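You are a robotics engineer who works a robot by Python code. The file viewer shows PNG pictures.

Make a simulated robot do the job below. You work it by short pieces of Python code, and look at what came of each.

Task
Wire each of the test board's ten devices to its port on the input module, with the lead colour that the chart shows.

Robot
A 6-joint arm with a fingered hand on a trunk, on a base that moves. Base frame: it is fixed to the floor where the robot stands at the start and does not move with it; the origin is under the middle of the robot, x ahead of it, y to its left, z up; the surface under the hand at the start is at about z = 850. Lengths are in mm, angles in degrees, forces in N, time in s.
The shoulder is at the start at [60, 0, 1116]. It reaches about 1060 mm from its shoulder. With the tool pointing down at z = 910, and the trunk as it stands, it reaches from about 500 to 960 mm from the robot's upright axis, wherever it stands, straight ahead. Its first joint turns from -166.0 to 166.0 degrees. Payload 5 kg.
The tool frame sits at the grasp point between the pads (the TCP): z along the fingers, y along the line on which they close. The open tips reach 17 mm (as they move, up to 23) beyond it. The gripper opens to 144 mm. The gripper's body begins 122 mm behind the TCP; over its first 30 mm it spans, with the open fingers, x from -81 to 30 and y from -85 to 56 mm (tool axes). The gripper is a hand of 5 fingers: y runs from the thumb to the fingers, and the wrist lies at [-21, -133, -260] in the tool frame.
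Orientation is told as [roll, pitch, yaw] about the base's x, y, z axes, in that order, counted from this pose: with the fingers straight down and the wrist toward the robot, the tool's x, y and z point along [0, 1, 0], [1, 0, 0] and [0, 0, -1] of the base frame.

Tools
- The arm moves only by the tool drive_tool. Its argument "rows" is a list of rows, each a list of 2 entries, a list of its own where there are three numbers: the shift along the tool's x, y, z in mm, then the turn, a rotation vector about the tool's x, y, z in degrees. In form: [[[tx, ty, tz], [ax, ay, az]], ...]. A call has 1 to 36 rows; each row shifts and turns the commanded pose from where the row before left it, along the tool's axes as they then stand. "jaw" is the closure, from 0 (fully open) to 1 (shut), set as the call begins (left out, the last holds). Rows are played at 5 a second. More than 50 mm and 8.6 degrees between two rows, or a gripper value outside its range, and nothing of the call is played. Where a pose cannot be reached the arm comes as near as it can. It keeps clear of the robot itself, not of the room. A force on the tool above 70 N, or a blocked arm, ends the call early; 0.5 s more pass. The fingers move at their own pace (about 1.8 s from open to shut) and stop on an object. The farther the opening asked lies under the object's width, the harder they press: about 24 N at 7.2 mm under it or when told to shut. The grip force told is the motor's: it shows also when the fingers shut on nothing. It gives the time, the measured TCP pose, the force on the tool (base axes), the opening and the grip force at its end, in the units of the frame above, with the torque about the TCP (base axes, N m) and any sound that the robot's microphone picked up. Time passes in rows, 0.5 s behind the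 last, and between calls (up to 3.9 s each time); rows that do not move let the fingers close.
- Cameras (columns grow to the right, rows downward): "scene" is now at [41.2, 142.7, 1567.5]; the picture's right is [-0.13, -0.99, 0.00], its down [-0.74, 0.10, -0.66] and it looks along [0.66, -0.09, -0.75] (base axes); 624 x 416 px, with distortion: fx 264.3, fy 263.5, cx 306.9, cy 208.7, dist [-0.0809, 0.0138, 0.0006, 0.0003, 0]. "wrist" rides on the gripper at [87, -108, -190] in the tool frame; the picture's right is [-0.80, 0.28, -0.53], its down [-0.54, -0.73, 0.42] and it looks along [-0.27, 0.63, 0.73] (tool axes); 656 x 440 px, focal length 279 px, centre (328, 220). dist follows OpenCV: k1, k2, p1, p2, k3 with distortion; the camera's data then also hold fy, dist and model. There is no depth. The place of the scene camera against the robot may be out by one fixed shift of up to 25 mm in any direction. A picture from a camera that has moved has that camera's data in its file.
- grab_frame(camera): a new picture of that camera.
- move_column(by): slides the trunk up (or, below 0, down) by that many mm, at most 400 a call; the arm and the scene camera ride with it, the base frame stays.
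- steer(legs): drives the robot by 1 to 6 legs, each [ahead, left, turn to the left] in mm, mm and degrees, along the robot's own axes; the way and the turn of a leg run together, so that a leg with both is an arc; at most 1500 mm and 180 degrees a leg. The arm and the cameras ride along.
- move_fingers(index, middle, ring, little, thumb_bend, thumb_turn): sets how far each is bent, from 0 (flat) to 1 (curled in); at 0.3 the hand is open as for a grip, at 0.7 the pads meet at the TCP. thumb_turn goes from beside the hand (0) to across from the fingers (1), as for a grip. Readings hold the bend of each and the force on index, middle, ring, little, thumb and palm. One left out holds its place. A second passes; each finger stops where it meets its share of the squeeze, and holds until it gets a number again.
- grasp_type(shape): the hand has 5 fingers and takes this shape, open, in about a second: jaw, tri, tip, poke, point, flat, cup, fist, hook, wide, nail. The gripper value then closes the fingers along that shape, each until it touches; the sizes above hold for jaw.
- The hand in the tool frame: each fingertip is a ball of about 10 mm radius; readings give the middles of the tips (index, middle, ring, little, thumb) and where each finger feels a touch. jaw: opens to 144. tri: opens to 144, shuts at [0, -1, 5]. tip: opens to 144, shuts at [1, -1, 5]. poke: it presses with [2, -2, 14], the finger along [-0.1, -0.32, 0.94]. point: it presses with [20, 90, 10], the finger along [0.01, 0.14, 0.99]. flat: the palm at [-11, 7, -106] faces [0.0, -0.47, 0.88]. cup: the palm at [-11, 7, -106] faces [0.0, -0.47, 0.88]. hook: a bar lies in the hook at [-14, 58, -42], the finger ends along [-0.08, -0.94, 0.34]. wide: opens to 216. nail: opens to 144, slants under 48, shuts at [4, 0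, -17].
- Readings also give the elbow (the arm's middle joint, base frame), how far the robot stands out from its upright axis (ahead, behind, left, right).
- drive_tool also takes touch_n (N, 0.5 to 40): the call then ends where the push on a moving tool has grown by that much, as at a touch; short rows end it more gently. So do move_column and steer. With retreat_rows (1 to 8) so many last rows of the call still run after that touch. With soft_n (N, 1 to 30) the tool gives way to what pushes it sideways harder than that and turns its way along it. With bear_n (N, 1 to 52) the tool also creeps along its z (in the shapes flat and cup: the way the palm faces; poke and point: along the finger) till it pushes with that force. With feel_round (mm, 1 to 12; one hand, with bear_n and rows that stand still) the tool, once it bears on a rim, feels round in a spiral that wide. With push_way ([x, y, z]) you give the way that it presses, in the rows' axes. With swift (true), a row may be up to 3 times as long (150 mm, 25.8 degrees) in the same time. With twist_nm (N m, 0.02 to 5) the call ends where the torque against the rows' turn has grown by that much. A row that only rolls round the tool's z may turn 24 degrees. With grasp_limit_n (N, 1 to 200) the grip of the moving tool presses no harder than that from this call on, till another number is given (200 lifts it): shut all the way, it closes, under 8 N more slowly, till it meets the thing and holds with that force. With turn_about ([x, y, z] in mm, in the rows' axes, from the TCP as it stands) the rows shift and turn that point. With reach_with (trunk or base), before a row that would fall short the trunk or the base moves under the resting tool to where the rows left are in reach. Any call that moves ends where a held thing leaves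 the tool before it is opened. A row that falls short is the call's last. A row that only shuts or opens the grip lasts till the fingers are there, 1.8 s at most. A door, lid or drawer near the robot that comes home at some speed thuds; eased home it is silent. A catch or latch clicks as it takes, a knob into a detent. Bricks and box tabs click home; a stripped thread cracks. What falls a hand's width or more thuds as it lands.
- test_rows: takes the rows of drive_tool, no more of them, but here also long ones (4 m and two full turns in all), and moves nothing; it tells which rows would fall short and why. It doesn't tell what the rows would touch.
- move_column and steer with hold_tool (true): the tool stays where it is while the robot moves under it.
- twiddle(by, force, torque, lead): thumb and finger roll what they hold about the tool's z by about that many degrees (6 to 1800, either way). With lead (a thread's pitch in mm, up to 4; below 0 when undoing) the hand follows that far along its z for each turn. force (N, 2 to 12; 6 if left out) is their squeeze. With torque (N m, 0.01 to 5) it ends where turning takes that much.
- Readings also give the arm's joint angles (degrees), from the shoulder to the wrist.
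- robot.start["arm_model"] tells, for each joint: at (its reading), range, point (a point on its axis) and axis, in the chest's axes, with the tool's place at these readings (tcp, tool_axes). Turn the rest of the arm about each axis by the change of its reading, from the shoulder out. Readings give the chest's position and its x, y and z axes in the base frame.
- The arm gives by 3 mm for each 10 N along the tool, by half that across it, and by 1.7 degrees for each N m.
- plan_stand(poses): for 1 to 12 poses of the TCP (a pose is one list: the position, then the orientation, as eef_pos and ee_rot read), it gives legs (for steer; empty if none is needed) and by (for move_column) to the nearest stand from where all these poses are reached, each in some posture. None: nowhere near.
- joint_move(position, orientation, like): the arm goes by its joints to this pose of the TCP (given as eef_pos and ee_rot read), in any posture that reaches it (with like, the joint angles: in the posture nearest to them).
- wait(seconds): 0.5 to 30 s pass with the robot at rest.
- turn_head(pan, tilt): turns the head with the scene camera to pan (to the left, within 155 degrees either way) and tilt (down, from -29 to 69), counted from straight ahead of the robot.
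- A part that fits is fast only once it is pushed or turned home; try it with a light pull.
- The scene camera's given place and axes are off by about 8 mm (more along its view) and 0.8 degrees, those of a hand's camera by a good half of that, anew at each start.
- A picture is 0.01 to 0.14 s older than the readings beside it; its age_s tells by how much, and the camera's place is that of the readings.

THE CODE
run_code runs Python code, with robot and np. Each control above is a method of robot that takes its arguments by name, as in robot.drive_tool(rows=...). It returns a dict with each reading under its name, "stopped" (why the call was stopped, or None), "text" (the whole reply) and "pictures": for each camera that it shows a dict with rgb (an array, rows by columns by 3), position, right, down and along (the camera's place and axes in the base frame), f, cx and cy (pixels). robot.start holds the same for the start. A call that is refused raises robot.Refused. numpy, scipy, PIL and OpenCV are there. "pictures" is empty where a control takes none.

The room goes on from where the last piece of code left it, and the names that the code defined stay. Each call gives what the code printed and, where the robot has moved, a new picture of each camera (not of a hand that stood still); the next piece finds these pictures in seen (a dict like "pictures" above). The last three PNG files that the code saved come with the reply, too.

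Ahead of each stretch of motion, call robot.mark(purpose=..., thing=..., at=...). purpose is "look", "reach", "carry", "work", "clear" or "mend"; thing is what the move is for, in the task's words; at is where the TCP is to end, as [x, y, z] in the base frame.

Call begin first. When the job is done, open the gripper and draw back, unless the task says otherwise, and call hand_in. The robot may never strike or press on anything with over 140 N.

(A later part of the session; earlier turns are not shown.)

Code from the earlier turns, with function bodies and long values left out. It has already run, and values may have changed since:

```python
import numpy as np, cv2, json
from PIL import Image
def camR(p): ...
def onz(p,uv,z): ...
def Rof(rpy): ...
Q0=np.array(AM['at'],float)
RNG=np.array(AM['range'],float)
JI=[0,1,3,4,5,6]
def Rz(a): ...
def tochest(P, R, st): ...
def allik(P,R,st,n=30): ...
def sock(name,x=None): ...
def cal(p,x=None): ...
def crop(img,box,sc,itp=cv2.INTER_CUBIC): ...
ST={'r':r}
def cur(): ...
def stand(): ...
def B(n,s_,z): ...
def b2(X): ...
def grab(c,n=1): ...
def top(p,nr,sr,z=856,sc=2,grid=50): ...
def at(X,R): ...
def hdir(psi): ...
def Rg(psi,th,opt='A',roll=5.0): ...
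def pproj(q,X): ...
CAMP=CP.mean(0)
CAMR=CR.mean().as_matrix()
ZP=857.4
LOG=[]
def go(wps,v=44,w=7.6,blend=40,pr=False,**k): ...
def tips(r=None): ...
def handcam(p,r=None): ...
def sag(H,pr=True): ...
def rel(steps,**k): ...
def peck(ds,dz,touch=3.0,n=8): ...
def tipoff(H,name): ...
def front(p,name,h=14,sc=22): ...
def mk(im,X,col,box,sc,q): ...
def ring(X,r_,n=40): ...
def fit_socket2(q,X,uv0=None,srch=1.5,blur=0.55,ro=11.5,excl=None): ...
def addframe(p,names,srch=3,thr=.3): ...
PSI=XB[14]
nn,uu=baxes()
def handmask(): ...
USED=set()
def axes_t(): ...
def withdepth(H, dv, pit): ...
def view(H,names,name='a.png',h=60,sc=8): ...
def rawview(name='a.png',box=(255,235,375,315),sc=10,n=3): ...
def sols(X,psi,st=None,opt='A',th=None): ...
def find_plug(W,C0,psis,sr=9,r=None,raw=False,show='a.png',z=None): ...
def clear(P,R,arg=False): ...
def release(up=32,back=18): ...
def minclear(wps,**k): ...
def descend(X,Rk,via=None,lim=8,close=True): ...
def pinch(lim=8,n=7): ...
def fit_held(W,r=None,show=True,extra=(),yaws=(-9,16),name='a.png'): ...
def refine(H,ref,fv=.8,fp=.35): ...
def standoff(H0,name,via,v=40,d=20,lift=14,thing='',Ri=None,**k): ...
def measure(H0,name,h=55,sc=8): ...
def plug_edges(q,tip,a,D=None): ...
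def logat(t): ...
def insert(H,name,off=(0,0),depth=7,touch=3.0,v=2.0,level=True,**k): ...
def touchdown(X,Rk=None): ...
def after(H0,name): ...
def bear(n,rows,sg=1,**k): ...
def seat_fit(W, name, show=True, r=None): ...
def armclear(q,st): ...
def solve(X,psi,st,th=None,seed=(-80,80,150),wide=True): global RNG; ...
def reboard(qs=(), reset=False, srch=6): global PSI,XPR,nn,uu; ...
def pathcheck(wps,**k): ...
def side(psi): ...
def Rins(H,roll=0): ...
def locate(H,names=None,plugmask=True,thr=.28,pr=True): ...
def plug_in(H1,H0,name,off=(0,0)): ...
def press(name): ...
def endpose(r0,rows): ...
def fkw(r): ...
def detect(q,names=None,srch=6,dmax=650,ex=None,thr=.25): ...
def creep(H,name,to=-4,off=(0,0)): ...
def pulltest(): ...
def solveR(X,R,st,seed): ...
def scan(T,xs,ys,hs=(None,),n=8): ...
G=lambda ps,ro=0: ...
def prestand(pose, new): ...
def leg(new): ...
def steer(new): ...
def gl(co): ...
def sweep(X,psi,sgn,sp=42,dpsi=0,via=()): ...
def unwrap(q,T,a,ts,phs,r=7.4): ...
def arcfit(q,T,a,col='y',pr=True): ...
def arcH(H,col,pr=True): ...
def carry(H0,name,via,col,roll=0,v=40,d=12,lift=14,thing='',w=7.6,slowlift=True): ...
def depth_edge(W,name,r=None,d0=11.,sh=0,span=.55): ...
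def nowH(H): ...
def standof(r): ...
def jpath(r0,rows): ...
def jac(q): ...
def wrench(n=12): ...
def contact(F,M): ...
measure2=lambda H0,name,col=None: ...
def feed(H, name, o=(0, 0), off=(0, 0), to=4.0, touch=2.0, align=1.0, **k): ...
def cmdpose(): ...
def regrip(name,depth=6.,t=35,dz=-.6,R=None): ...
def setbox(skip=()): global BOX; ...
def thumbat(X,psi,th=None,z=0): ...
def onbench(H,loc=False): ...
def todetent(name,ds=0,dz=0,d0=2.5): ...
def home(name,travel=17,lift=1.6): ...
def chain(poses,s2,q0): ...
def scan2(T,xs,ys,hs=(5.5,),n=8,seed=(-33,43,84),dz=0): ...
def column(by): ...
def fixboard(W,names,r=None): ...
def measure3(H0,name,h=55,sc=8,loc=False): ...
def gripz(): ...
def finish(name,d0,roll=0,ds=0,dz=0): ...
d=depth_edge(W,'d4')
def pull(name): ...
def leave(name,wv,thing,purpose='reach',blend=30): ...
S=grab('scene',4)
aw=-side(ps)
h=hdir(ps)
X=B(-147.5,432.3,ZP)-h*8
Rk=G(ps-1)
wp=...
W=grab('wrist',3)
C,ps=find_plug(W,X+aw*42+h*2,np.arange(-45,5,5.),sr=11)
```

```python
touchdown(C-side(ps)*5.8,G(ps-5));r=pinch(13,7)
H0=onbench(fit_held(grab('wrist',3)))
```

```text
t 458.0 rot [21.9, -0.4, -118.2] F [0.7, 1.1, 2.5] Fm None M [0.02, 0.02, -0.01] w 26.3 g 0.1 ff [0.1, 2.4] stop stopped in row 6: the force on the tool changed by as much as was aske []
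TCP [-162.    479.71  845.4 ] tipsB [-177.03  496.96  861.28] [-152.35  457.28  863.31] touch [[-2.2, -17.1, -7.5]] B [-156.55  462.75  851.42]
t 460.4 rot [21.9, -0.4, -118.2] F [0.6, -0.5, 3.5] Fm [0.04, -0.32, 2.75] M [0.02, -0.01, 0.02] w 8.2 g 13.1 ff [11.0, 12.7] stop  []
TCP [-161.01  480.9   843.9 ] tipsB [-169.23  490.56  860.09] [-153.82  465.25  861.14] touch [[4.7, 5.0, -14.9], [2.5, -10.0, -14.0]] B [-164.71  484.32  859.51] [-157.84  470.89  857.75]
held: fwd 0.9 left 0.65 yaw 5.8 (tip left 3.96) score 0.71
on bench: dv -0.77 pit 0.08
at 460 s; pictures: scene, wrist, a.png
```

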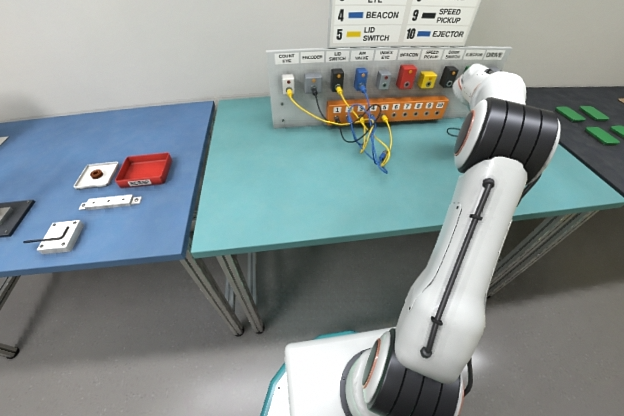

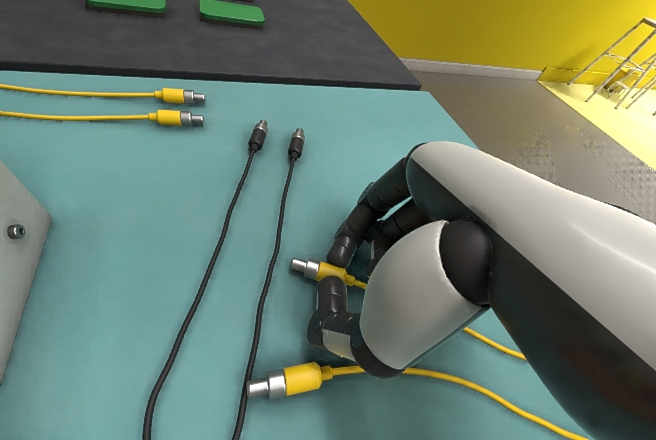

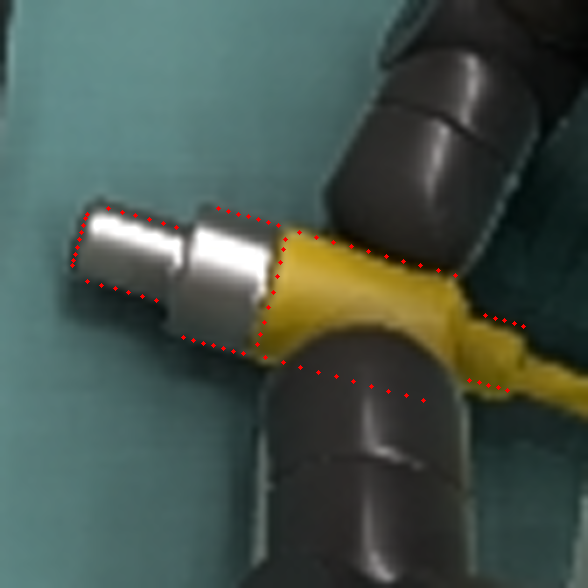

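```python
H1=carry(H0,'p6',[(B(-125,420,915),G(-15,5)),(B(-85,260,908),G(0,16))],'y',roll=18,thing='yellow lead to port 6',d=11,v=36)
print({n:depth_edge(H1['W'],n) for n in('p3','p4','p5')});[seat_fit(H1['W'],n,show=False) for n in('p4','p5')]
```

```text
n 15 end q [17.0, 30.0, 72.0, -39.0, 70.0, 76.0] max err 0.0001 min sv 0.27 max dq 5.3 qmin [17.0, 20.0, 67.0, -64.0, 60.0, 75.0] qmax [33.0, 39.0, 85.0, -36.0, 73.0, 96.0]
clearance 6.0
t 463.8 rot [20.2, 17.9, -91.0] F [0.3, -0.8, 0.4] Fm None M [0.03, 0.0, 0.02] w 7.5 g 5.6 ff [6.0, 5.5] stop  []
TCP [-43.66 196.44 883.3 ] tipsB [-46.58 213.26 894.75] [-44.61 185.54 905.08] touch [[3.8, 5.2, -14.9], [3.0, -8.7, -14.9]] B [-46.3  205.86 896.26] [-45.57 192.54 900.27]
held: fwd 1.7 left 2.25 yaw 2.0 (tip left 3.41) score 0.76
dv -3.10 pit 1.63 tip [-10.52   0.67  -1.2 ] w 7.5
reading-aim [-0.27 -0.61  0.61]
{'p3': np.float64(11.6), 'p4': np.float64(11.1), 'p5': np.float64(11.4)}
seat: depth 11.4 nose-left -1.3 shift 0.6 score 0.46
seat: depth 12.1 nose-left -0.2 shift 0.8 score 0.59
at 464 s; pictures: scene, wrist, a.png
```

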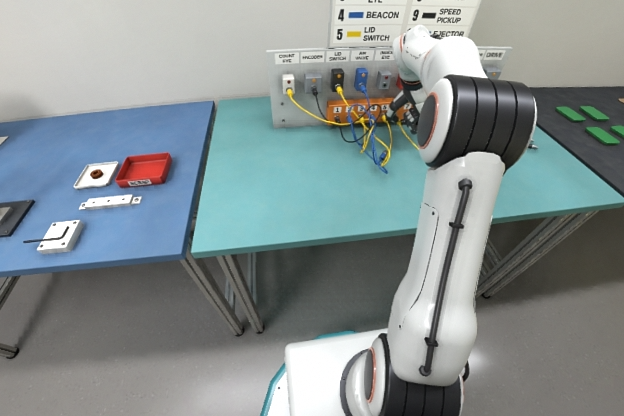

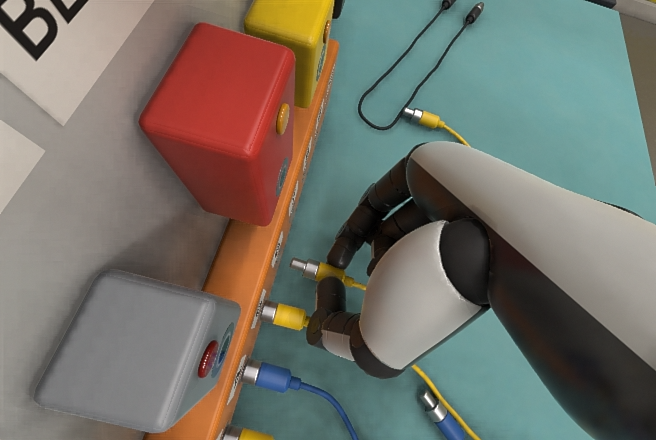

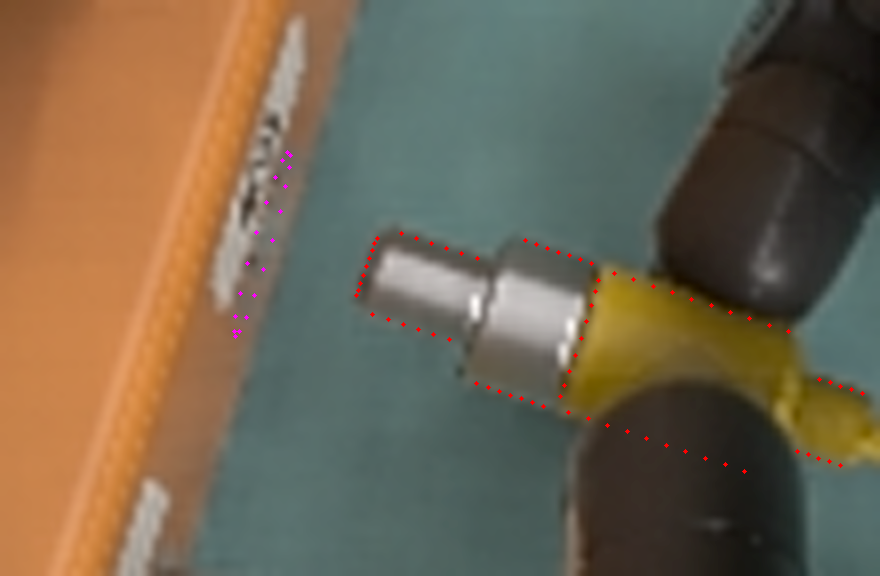

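```python
d=feed(H1,'p6',o=(-.3,1.0),off=(.7,0),to=5,touch=2.3)
```

```text
t 466.2 rot [19.2, 18.0, -87.8] F [-0.9, -1.1, -0.5] Fm None M [-0.01, 0.01, 0.05] w 7.5 g 8.0 ff [6.9, 6.6] stop stopped in row 10: the force on the tool changed by as much as was ask []
rows 11 tip [3.07 1.22 0.62] edge depth 3.0
TCP [-31.1  199.53 885.2 ] tipsB [-32.79 216.53 896.64] [-32.35 188.77 907.03] touch [[3.9, 4.4, -15.1], [3.3, -8.3, -16.2]] B [-32.88 208.43 898.62] [-33.15 196.58 903.35]
held: fwd -0.1 left 2.11 yaw 2.9 (tip left 3.80) score 0.77
at 466 s; pictures: scene, wrist, a.png
```

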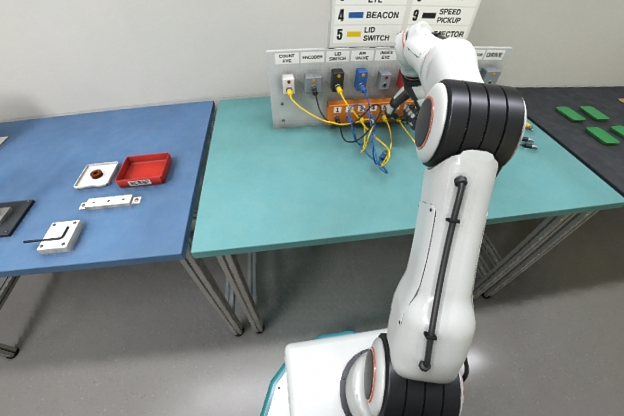

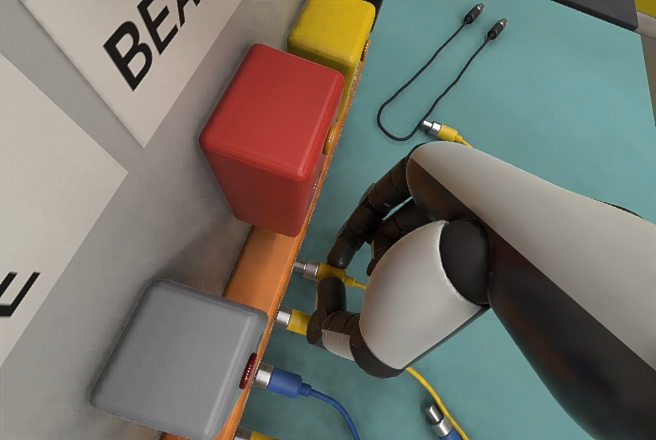

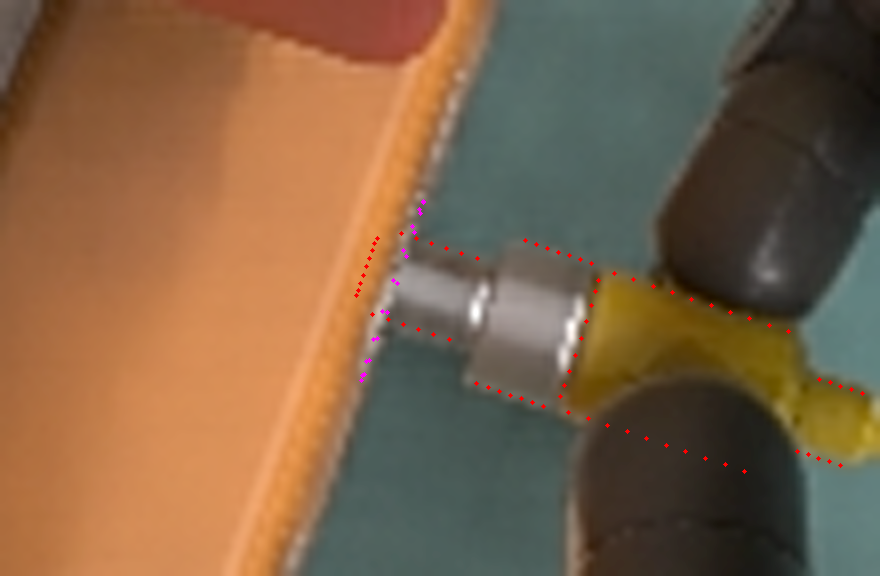

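```python
P,R=cur();print(clear(P+nn*16,R,arg=True))
print(finish('p6',d,roll=18,ds=-.2))
```

```text
(4.9, (np.int64(5), np.int64(3)))
t 468.2 rot [19.3, 18.0, -87.8] F [-2.4, -0.3, 0.5] Fm None M [0.01, -0.03, 0.01] w 6.8 g 17.4 ff [15.2, 15.4] stop stopped in row 5: the force on the tool changed by as much as was aske []
TCP [-25.86 199.42 885.2 ] tipsB [-28.13 216.21 897.38] [-28.61 189.29 907.27] touch [[3.8, 5.5, -15.7], [2.7, -7.5, -15.3]] B [-28.03 209.51 898.79] [-28.24 196.89 902.1 ]
edge depth 6.0
t 470.3 rot [19.3, 18.1, -87.8] F [-11.6, -0.9, -1.0] Fm [-11.0, -0.66, -1.21] M [0.03, -0.12, -0.03] w 5.3 g 24.2 ff [22.1, 20.3] stop  []
TCP [-14.8  198.15 886.4 ] tipsB [-15.75 215.   897.49] [-18.32 188.22 908.48] touch [[0.1, 5.4, -8.9], [0.0, -8.6, -8.7]] B [-18.07 205.73 892.74] [-17.36 192.38 896.88]
edge depth 9.3
seat: depth 8.6 nose-left 0.2 shift -0.1 score 0.47
NO SNAP
False
at 470 s; pictures: scene, wrist, a.png
```

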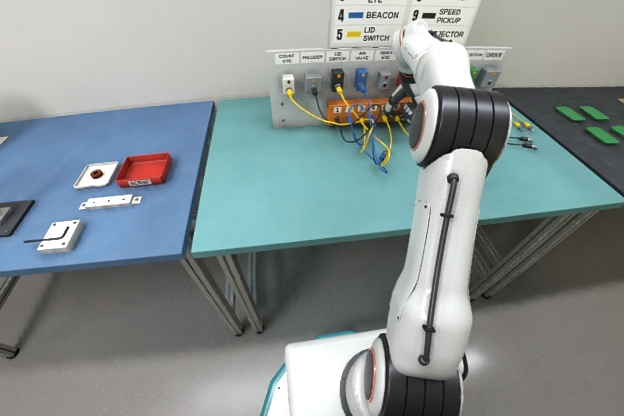

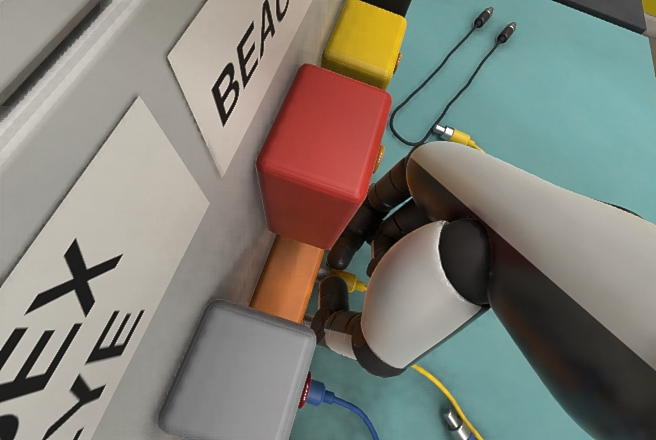

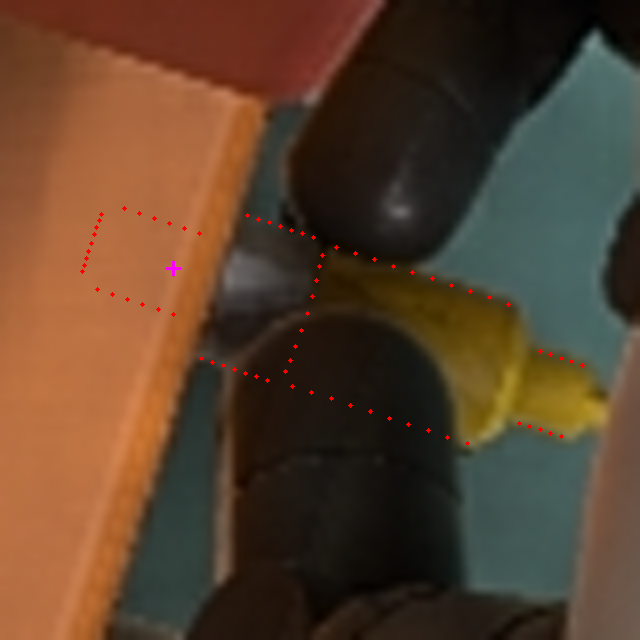

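```python
if regrip('p6',depth=8.2,t=36.5,R=G(PSI-3,18)):
    if home('p6',travel=14.5,lift=1.2):
        f,d=pull('p6')
        if d>10.3: USED.add('p6')
```

```text
shift [-13.93  -1.47  -4.73]
GP off [-27.16   1.43   0.85]
depth 9.2
t 473.7 rot [21.9, 17.9, -87.4] F [-0.2, -1.4, -0.4] Fm [-0.08, -0.38, -0.01] M [0.04, 0.03, -0.02] w 7.9 g 23.9 ff [19.2, 18.2] stop  []
TCP [-25.35 198.26 882.8 ] tipsB [-28.76 215.53 893.76] [-29.03 190.29 905.23] touch [[3.6, 6.5, -15.4], [1.6, -7.2, -15.8]] B [-28.29 209.12 895.68] [-29.65 195.89 899.53]
t 475.6 rot [22.1, 18.0, -87.7] F [-19.4, 1.2, 0.7] Fm [-19.61, 0.16, 0.87] M [-0.04, -0.2, -0.06] w 7.5 g 24.1 ff [21.1, 21.7] stop  [('heard', 'snap')]
TCP [-16.1  198.13 884.2 ] tipsB [-18.81 216.01 896.56] [-23.49 189.7  905.14] touch [[2.0, 7.1, -12.5], [0.1, -7.3, -12.5]] B [-19.51 208.52 893.74] [-20.52 194.53 897.51]
edge depth 12.0
seat: depth 11.8 nose-left 2.1 shift 0.6 score 0.57
t 476.9 rot [22.1, 17.8, -87.2] F [8.7, 2.3, 0.7] Fm [7.93, 0.34, 0.92] M [-0.03, 0.08, 0.06] w 6.8 g 24.4 ff [20.2, 20.4] stop  []
pull 8.9 N, edge depth 11.5
at 477 s; pictures: scene, wrist, a.png
```

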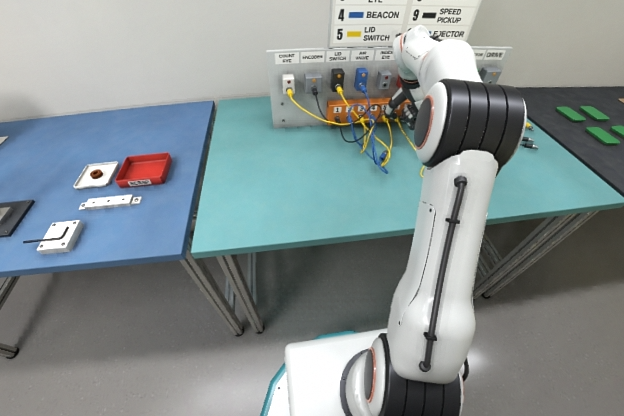

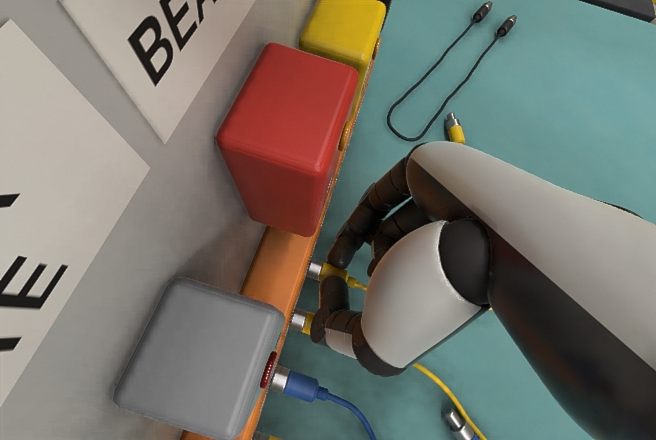

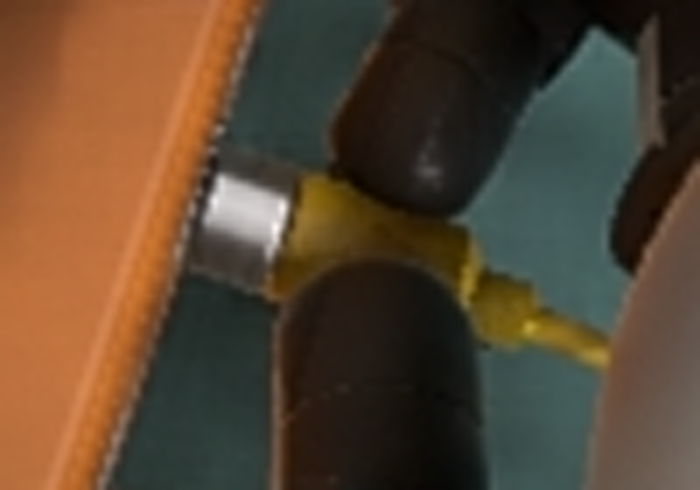

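```python
def pull(name):
    r=ST['r'];f=-np.array(r.get('mean force') or r['force'])@nn;b=f*.37+2.8
    r=rel([(-b*.45,0,0),(-b*.35,0,0),(-b*.2,0,0),(0,0,0),(0,0,0),(0,0,0)]);W=grab('wrist',2);d=depth_edge(W,name);f=np.array(r['force'])@nn;print('pull %.1f N, edge depth'%f,d)
    c=np.round(pproj(cal(handcam(W)[0]),sock(name)-nn*15)[0]).astype(int);Image.fromarray(crop(W['rgb'],(c[0]-45,c[1]-35,c[0]+55,c[1]+35),7)).save('a.png');return f,d
print(robot.start['arm_model'])
```

```text
{'at': [20.14, -21.01, 0.0, 126.34, 6.03, 47.57, -42.91], 'range': [[-164.0, 164.0], [-84.0, 118.0], [0.0, 0.0], [2.0, 147.0], [-164.0, 164.0], [-164.0, 164.0], [-172.0, 172.0]], 'point': [[59.8, -0.2, -171.4], [59.7, -0.3, 0.3], [24.0, 12.8, 99.3], [-25.1, 30.7, 344.5], [103.5, -16.4, 347.6], [356.1, -109.1, 273.8], [398.2, -109.0, 217.9]], 'axis': [[0.0003, 0.0002, -1.0], [0.3443, 0.9389, 0.0003], [0.0, 0.0, 0.0], [0.3443, 0.9389, 0.0003], [0.9055, -0.332, -0.2643], [0.772, 0.6341, -0.0442], [0.6021, 0.0002, -0.7985]], 'slides': [False, False, False, False, False, False, False], 'tcp': [489.5, -87.7, 13.7], 'tool_axes': [[0.0001, 1.0, 0.0004], [1.0, -0.0001, 0.0003], [0.0003, 0.0004, -1.0]]}
at 477 s; pictures: none, as the robot has not moved
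```

```python
print([(r['time_s'],list(r['pictures'])) for r0,rows,k,r in LOG if 215<r['time_s']<262])
def logpic(t,cam):
    r=min([x[3] for x in LOG],key=lambda r:abs(r['time_s']-t));return r['pictures'][cam],r
pA,rA=logpic(257.9,'wrist');pB,rB=logpic(223.3,'wrist')
Image.fromarray(crop(pA['rgb'],(230,0,600,280),3)).save('a.png');Image.fromarray(crop(pB['rgb'],(286,0,656,280),3)).save('b.png')
S=grab('scene',4);Image.fromarray(crop(S['rgb'],(380,150,624,380),4)).save('c.png')
```

```text
[(218.6, []), (223.3, []), (230.3, []), (232.8, []), (237.1, []), (239.2, []), (242.0, []), (244.3, []), (246.3, []), (249.0, []), (251.1, []), (255.1, []), (256.4, []), (257.9, []), (260.6, [])]
Traceback (most recent call last):
  File "code194", line 5, in <module>
    pA,rA=logpic(257.9,'wrist');pB,rB=logpic(223.3,'wrist')
          ~~~~~~^^^^^^^^^^^^^^^
  File "code194", line 4, in logpic
    r=min([x[3] for x in LOG],key=lambda r:abs(r['time_s']-t));return r['pictures'][cam],r
                                                                      ~~~~~~~~~~~~~^^^^^
KeyError: 'wrist'
at 477 s; pictures: none, as the robot has not moved
```

```python
def camof(r):
    P,R=np.array(r['eef_pos']),Rof(r['ee_rot']);q={k:v for k,v in W.items() if k[0]!='_'};q['position']=P+R@CAMP;q['right'],q['down'],q['along']=(R@CAMR).T;return cal(q)
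def rd(t): return min([x[3] for x in LOG]+[x[0] for x in LOG],key=lambda r:abs(r['time_s']-t))
def tri(obs):
    A=np.zeros((3,3));b=np.zeros(3);L=[]
    for t,uv in obs:
        q=camof(rd(t));d=camR(q)@np.array([(uv[0]-q['cx'])/q['f'],(uv[1]-q['cy'])/q['f'],1]);d/=np.linalg.norm(d);M=np.eye(3)-np.outer(d,d);A+=M;b+=M@q['position'];L.append((M,q['position']))
    X=np.linalg.solve(A,b);return X,[round(np.linalg.norm(M@(X-p))) for M,p in L]
for nm,obs in[('near bottom',[(220.3,(441,125)),(260.6,(420,96)),(223.3,(478,112)),(255.1,(447,143)),(232.8,(543,148)),(315.2,(575,180))]),('far bottom',[(220.3,(565,130)),(260.6,(535,82)),(223.3,(612,122)),(255.1,(580,150))]),('back bottom',[(220.3,(383,55)),(223.3,(418,45)),(255.1,(395,65)),(232.8,(494,68))]),('column foot',[(220.3,(325,215)),(260.6,(293,208)),(255.1,(328,222))])]:
    X,e=tri(obs);print(nm,Rz(-5.4)@(X-[21.4,497.2,0]),e)
S=grab('scene',4);Image.fromarray(crop(S['rgb'],(380,150,624,380),4)).save('c.png')
```

```text
near bottom [ 84.91   0.71 795.47] [14, 11, 12, 11, 11, 32]
far bottom [200.56 155.75 879.95] [4, 5, 4, 3]
back bottom [-134.9   -76.52  838.64] [6, 1, 3, 4]
column foot [-118.35 -115.1   239.84] [3, 6, 7]
at 477 s; pictures: c.png
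```

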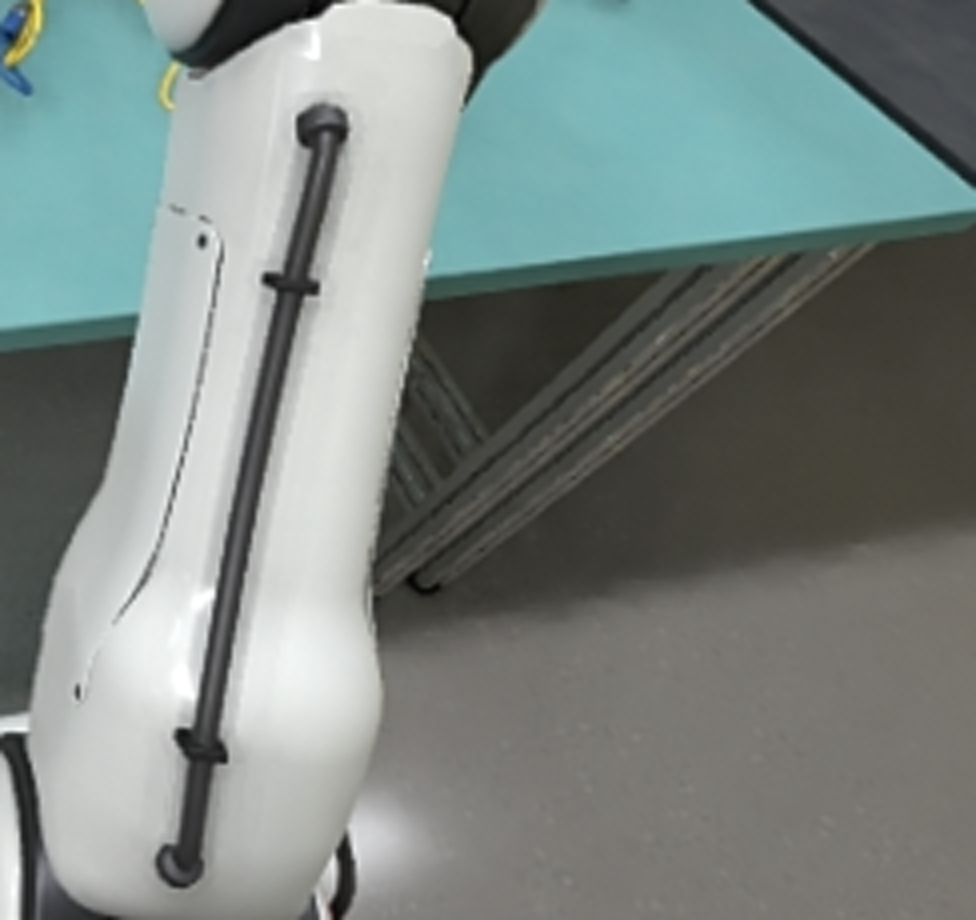

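```python
q=cal(S);s2=stand()
for uv in[(286,346),(410,327),(287,410)]: X=onz(q,uv,s2[3]-175);print('box',Rz(-s2[2])@(X-[s2[0],s2[1],0]))
for uv in[(470,298),(487,296),(238,333),(260,332)]: X=onz(q,uv,10);print('foot',X,b2(X))
for uv in[(268,392),(330,333)]: X=onz(q,uv,250);print('base',Rz(-s2[2])@(X-[s2[0],s2[1],0]))
for uv in[(195,252),(400,232),(620,204),(500,88),(218,98)]: X=onz(q,uv,850);print('table',X,b2(X))
Image.fromarray(S['rgb']).resize((1248,832),Image.LANCZOS).save('c.png')
```

```text
box [173.71 178.07 732.6 ]
box [ 172.52 -103.8   732.6 ]
box [ 57.07 187.21 732.6 ]
foot [ 531.62 -404.22   10.  ] [-366.96  736.87   10.  ]
foot [ 535.55 -505.48   10.  ] [-372.52  838.06   10.  ]
foot [415.63 808.11  10.  ] [-368.94 -481.     10.  ]
foot [417.63 701.62  10.  ] [-376.93 -374.78   10.  ]
base [141.59 273.69 250.  ]
base [311.72  19.29 250.  ]
table [355.36 728.34 850.  ] [-436.42 -407.22  850.  ]
table [391.87 259.65 850.  ] [-443.94   62.84  850.  ]
table [ 456.91 -413.31  850.  ] [-442.18  738.93  850.  ]
table [1176.78 -445.82  850.  ] [271.48 838.68 850.  ]
table [1084.45  811.79  850.  ] [ 297.28 -422.05  850.  ]
at 477 s; pictures: c.png
```

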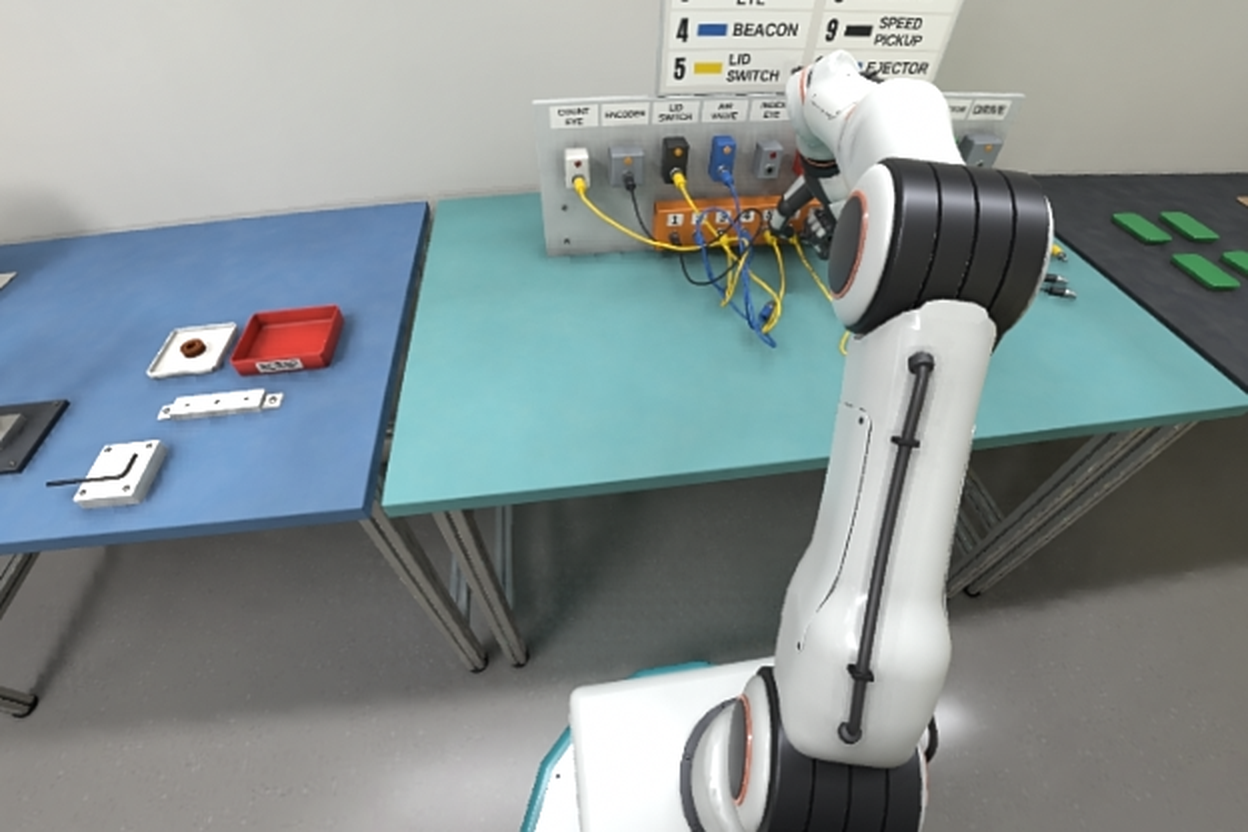

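```python
def okstand(nb,sb,dz,h=0):
    if np.hypot(nb+368,sb-737)<378: return False
    fr=174*np.cos(np.radians(h))+190*abs(np.sin(np.radians(h)))
    return nb+fr<-470 or (dz>=30 and nb<=-520)
def scan3(T,ns,ss,dzs,hs=(0,),n=6,seed=(-33,60,80),arm=True):
    res=[]
    for nb in ns:
      for sb in ss:
        for dz in dzs:
          for h in hs:
            if not okstand(nb,sb,dz,h): continue
            b=B(nb,sb,0);s2=(b[0],b[1],PSI+h,1116.+dz);p,r_=tochest(*at(*T[0]),s2);q=Q0.copy();q[0]=-np.degrees(np.arctan2(p[1],p[0]));q[1]=35;q[3]=80;q[4:]=seed
            o=chain(T,s2,q)
            if max(a[1] for a in o)>1e-3: continue
            Q=np.array([a[0][JI] for a in o]);mg=min((RNG[JI,1]-Q).min(),(Q-RNG[JI,0]).min());sv=min(a[2] for a in o);dq=np.abs(np.diff(Q,axis=0)).max() if len(Q)>1 else 0
            ac=min(armclear(a[0],s2) for a in o) if arm else 99
            res.append((round(float(min(sv,mg/60,max(ac,0)/40+.01)),2),nb,sb,dz,h,'sv %.2f mg %.0f dq %.0f ac %.0f'%(sv,mg,dq,ac),np.round(Q.min(0)).astype(int).tolist(),np.round(Q.max(0)).astype(int).tolist()))
    res.sort(key=lambda o:-o[0])
    for o in res[:n]: print(o)
    return res
T=[(sock('p7')-nn*22,G(3,18)),(B(-170,480,930),G(60,5)),(B(-140,680,900),G(130)),(B(-40,672,ZP),G(168)),(B(-40,687,ZP),G(185))]
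o=scan3(T,[-700,-650,-600,-530],[300,380,450,520],[-210,-100,0,40])
```

```text
at 477 s; pictures: none, as the robot has not moved
```

```python
for th_ in(22,12,0):
  for nb,sb,dz in[(-650,500,0),(-650,500,-100),(-530,400,40),(-530,400,65),(-750,700,0),(-750,850,0),(-650,1000,0)]:
    b=B(nb,sb,0);s2=(b[0],b[1],PSI,1116.+dz)
    for hd in(165,185):
        P,R=at(B(-40,680,ZP),Rg(hd,th_,roll=0));w=P+R@[-21,-133,-260];sh=np.array([b[0],b[1],1116+dz]);d=w-sh;d[:2]*=1-60/np.linalg.norm(d[:2])
        print(th_,(nb,sb,dz),hd,'wrist dist %.0f'%np.linalg.norm(d),[(np.round(q_[JI]).astype(int).tolist(),round(float(sv),2)) for q_,sv in allik(P,R,s2,10)])
```

```text
22 (-650, 500, 0) 165 wrist dist 696 [([29, 61, 59, 0, 106, -135], 0.25), ([29, 61, 59, -113, -106, 112], 0.23)]
22 (-650, 500, 0) 185 wrist dist 730 [([25, 69, 45, -18, 125, -154], 0.17), ([25, 69, 45, -111, -125, 113], 0.16)]
22 (-650, 500, -100) 165 wrist dist 698 [([29, 54, 59, -5, 116, -136], 0.25), ([29, 53, 59, -108, -116, 122], 0.23)]
22 (-650, 500, -100) 185 wrist dist 732 [([25, 61, 44, -26, 138, -159], 0.16), ([25, 61, 44, -102, -137, 125], 0.14)]
22 (-530, 400, 40) 165 wrist dist 653 [([42, 58, 71, -5, 103, -147], 0.3), ([42, 58, 71, -121, -103, 97], 0.28)]
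22 (-530, 400, 40) 185 wrist dist 676 [([37, 62, 65, -19, 113, -162], 0.26), ([37, 62, 65, -125, -113, 92], 0.24)]
22 (-530, 400, 65) 165 wrist dist 657 [([42, 61, 70, -4, 101, -147], 0.29), ([42, 61, 70, -122, -101, 95], 0.28)]
22 (-530, 400, 65) 185 wrist dist 680 [([37, 64, 63, -18, 111, -161], 0.25), ([37, 64, 64, -126, -111, 91], 0.24)]
22 (-750, 700, 0) 165 wrist dist 726 [([11, 67, 49, 10, 98, -116], 0.21), ([11, 67, 49, -110, -98, 124], 0.2)]
22 (-750, 700, 0) 185 wrist dist 773 []
22 (-750, 850, 0) 165 wrist dist 713 [([0, 63, 55, 19, 86, -105], 0.24), ([0, 63, 55, -110, -86, 125], 0.23)]
22 (-750, 850, 0) 185 wrist dist 766 [([-3, 83, 18, -2, 119, -121], 0.04), ([-3, 83, 19, -101, -119, 139], 0.04)]
22 (-650, 1000, 0) 165 wrist dist 631 [([-14, 50, 81, 35, 66, -100], 0.32), ([-14, 50, 81, -109, -66, 116], 0.31)]
22 (-650, 1000, 0) 185 wrist dist 689 [([-16, 59, 63, 19, 87, -111], 0.27), ([-16, 59, 63, -111, -86, 119], 0.26)]
12 (-650, 500, 0) 165 wrist dist 656 [([30, 53, 72, 9, 91, -138], 0.31), ([30, 53, 72, -117, -91, 96], 0.29)]
12 (-650, 500, 0) 185 wrist dist 693 [([27, 59, 61, -6, 107, -154], 0.25), ([27, 59, 61, -118, -107, 94], 0.23)]
12 (-650, 500, -100) 165 wrist dist 660 [([30, 45, 71, 3, 101, -137], 0.3), ([30, 45, 71, -114, -101, 106], 0.28)]
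12 (-650, 500, -100) 185 wrist dist 697 [([27, 52, 59, -12, 118, -156], 0.24), ([27, 52, 59, -112, -118, 104], 0.22)]
12 (-530, 400, 40) 165 wrist dist 614 [([43, 51, 82, 4, 90, -151], 0.34), ([43, 51, 82, -123, -90, 82], 0.32)]
12 (-530, 400, 40) 185 wrist dist 642 [([39, 55, 75, -10, 101, -165], 0.3), ([39, 55, 75, -127, -101, 77], 0.29)]
12 (-530, 400, 65) 165 wrist dist 617 [([43, 54, 81, 5, 88, -151], 0.33), ([43, 54, 81, -124, -88, 80], 0.32)]
12 (-530, 400, 65) 185 wrist dist 645 [([39, 58, 74, -8, 98, -164], 0.3), ([39, 58, 74, -128, -98, 76], 0.29)]
12 (-750, 700, 0) 165 wrist dist 686 [([11, 57, 65, 18, 82, -119], 0.28), ([11, 57, 65, -115, -82, 108], 0.26)]
12 (-750, 700, 0) 185 wrist dist 733 [([9, 67, 46, 2, 104, -135], 0.19), ([9, 67, 46, -113, -104, 109], 0.18)]
12 (-750, 850, 0) 165 wrist dist 675 [([-2, 55, 69, 26, 71, -108], 0.29), ([-2, 55, 69, -115, -71, 111], 0.28)]
12 (-750, 850, 0) 185 wrist dist 726 [([-3, 65, 50, 11, 93, -123], 0.21), ([-3, 65, 50, -114, -93, 112], 0.2)]
12 (-650, 1000, 0) 165 wrist dist 597 [([-16, 44, 89, 40, 53, -102], 0.31), ([-16, 44, 89, -112, -53, 106], 0.3)]
12 (-650, 1000, 0) 185 wrist dist 650 [([-17, 51, 75, 25, 72, -114], 0.31), ([-17, 51, 76, -115, -72, 106], 0.3)]
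0 (-650, 500, 0) 165 wrist dist 605 [([31, 45, 86, 20, 76, -145], 0.35), ([31, 44, 86, -118, -75, 77], 0.33)]
0 (-650, 500, 0) 185 wrist dist 647 [([29, 50, 75, 6, 91, -160], 0.31), ([29, 50, 75, -120, -91, 74], 0.3)]
0 (-650, 500, -100) 165 wrist dist 611 [([31, 36, 84, 14, 85, -141], 0.35), ([31, 36, 85, -117, -85, 88], 0.33)]
0 (-650, 500, -100) 185 wrist dist 652 [([29, 43, 74, 1, 102, -159], 0.31), ([29, 43, 74, -116, -102, 84], 0.29)]
0 (-530, 400, 40) 165 wrist dist 565 [([45, 44, 93, 15, 77, -159], 0.37), ([45, 44, 93, -121, -77, 64], 0.35)]
0 (-530, 400, 40) 185 wrist dist 601 [([42, 49, 85, -126, -89, 60], 0.33)]
0 (-530, 400, 65) 165 wrist dist 568 [([45, 47, 93, 17, 75, -160], 0.36), ([45, 47, 93, -122, -75, 62], 0.35)]
0 (-530, 400, 65) 185 wrist dist 604 [([42, 51, 85, -127, -86, 58], 0.33)]
0 (-750, 700, 0) 165 wrist dist 636 [([10, 48, 80, 29, 65, -126], 0.32), ([10, 48, 80, -116, -64, 89], 0.31)]
0 (-750, 700, 0) 185 wrist dist 682 [([9, 55, 66, 15, 83, -141], 0.28), ([9, 55, 66, -117, -83, 87], 0.27)]
0 (-750, 850, 0) 165 wrist dist 628 [([-3, 47, 82, 35, 54, -114], 0.3), ([-3, 47, 82, -116, -54, 94], 0.29)]
0 (-750, 850, 0) 185 wrist dist 675 [([-3, 54, 69, 22, 74, -129], 0.29), ([-3, 54, 69, -117, -73, 92], 0.28)]
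0 (-650, 1000, 0) 165 wrist dist 557 [([-20, 38, 98, 49, 38, -108], 0.23), ([-20, 38, 98, -111, -38, 91], 0.23)]
0 (-650, 1000, 0) 185 wrist dist 601 [([-18, 43, 88, 36, 56, -121], 0.31), ([-18, 43, 88, -115, -56, 88], 0.31)]
at 477 s; pictures: none, as the robot has not moved
```

```python
for nb,sb,dz in[(-650,490,-100),(-650,490,-150),(-650,490,-210),(-670,520,-150)]:
    b=B(nb,sb,0);s2=(b[0],b[1],PSI,1116.+dz);q=Q0.copy();q[:]=[-20,20,0,100,-40,60,90]
    o=chain(T,s2,q);print(nb,sb,dz,okstand(nb,sb,dz))
    for a in o[::2]+[o[-1]]: print('  ',np.round(a[0][JI]).astype(int).tolist(),'%.3f %.2f'%(a[1],a[2]),round(armclear(a[0],s2)))
```

```text
-650 490 -100 False
   [-35, 24, 97, -51, 72, 133] 0.000 0.35 66
   [-24, -1, 129, -55, 45, 117] 0.000 0.28 160
   [4, -23, 147, -9, 21, 38] 0.000 0.11 201
   [30, -6, 135, 45, 43, -68] 0.000 0.27 185
   [40, 15, 113, 29, 72, -101] 0.000 0.43 170
   [37, 34, 88, 11, 95, -121] 0.000 0.37 150
   [29, 55, 56, -8, 120, -139] 0.000 0.23 121
   [26, 64, 40, -30, 142, -162] 0.000 0.13 121
   [26, 64, 40, -30, 142, -162] 0.000 0.13 121
-650 490 -150 False
   [-35, 21, 94, -52, 78, 128] 0.000 0.35 66
   [-24, -6, 126, -51, 52, 108] 0.000 0.32 160
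   [4, -27, 142, -11, 31, 34] 0.000 0.16 201
   [30, -11, 132, 35, 49, -59] 0.000 0.30 185
   [40, 11, 110, 25, 78, -97] 0.000 0.44 170
   [37, 31, 85, 8, 101, -120] 0.000 0.37 150
   [29, 52, 54, -12, 126, -140] 0.000 0.22 121
   [26, 62, 36, -38, 153, -169] 0.000 0.09 121
   [26, 62, 36, -38, 153, -169] 0.000 0.09 121
-650 490 -210 False
   [-35, 18, 89, -54, 87, 121] 0.000 0.33 66
   [-24, -9, 120, -49, 61, 98] 0.000 0.35 160
   [4, -30, 136, -13, 43, 30] 0.000 0.20 201
   [30, -15, 126, 26, 57, -52] 0.000 0.33 185
   [40, 7, 106, 20, 85, -94] 0.000 0.43 170
   [37, 28, 81, 4, 108, -119] 0.000 0.35 150
   [29, 50, 48, -18, 137, -143] 0.000 0.18 121
   [2, 50, 14, -164, 164, -172] 2.611 0.06 64
   [2, 50, 14, -164, 164, -172] 2.611 0.06 64
-670 520 -150 False
   [-36, 26, 86, -53, 81, 126] 0.000 0.33 66
   [-27, -1, 121, -52, 54, 110] 0.000 0.33 160
   [-2, -23, 139, -20, 31, 47] 0.000 0.16 201
   [24, -10, 131, 35, 45, -53] 0.000 0.27 185
   [36, 10, 111, 27, 74, -94] 0.000 0.43 170
   [34, 31, 85, 10, 98, -116] 0.000 0.37 150
   [26, 53, 52, -10, 125, -136] 0.000 0.21 121
   [24, 64, 32, -37, 154, -166] 0.000 0.08 121
   [24, 64, 32, -37, 154, -166] 0.000 0.08 121
at 477 s; pictures: none, as the robot has not moved
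```

```python
b=B(-655,484,0);new=(b[0],b[1],5.4);print(new,leg(new))
via=at(B(-135,640,1075),G(88));h0=prestand(via,new);h0=(h0[0]-[0,0,110],h0[1]);print(b2(h0[0]))
P0=np.array(h0[0])+[0,0,110];print('steer clearance',min(clear(P0+(via[0]-P0)*t,via[1]) for t in np.linspace(0,1,20)))
leave('p6',[at(B(-190,215,965),G(22,10)),h0],'yellow lead for port 7')
column(110);steer(new)
W=grab('wrist',3);S=grab('scene',4);reboard([S,handcam(W)[0]],reset=True)
Image.fromarray(top(handcam(W)[0],(-300,300),(300,820),sc=1.8,grid=50)).save('b.png')
Image.fromarray(top(S,(-460,100),(-100,800),sc=1.4)).save('c.png')
```

```text
(np.float64(221.16753907314322), np.float64(-179.42630240449182), 5.4) [np.float64(146.7), np.float64(-531.1), -0.3]
[-281.34  105.12  951.32]
steer clearance 103.0671323406566
n 15 end q [39.0, -7.0, 113.0, 25.0, 67.0, -62.0] max err 0.0002 min sv 0.27 max dq 13.3 qmin [17.0, -7.0, 68.0, -37.0, 46.0, -62.0] qmax [39.0, 31.0, 113.0, 25.0, 70.0, 73.0]
clear [18, 42, 70, 107, 145, 153, 155, 156, 155, 156, 160, 165, 163, 160, 160]
t 483.7 rot [22.1, -0.3, -2.1] F [-0.5, 0.2, 0.0] Fm None M [-0.01, 0.01, -0.01] w 27.0 g 0.1 ff [0.0, 0.1] stop  []
t 485.6 chest [26.5, 338.8, 1016.4] None [0.6, -0.3, -0.4] [555.9, 233.3, 1060.2]
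t 488.8 [214.2, -176.8, 4.0] None [0.2, -0.3, 0.1]
seen ['p7', 'p8', 'p9', 'p10', 'd5', 'd6', 'd7', 'd9', 'd10']
seen ['p7', 'p8', 'p9', 'p10', 'd7', 'd8', 'd9', 'd10']
board shift [-0.97, -1.18, -0.02] cost 0.8 of 49 frames [[0.4, 0.2, 0.1], [-0.0, -0.0, 0.2]]
at 489 s; pictures: scene, wrist, b.png, c.png
```

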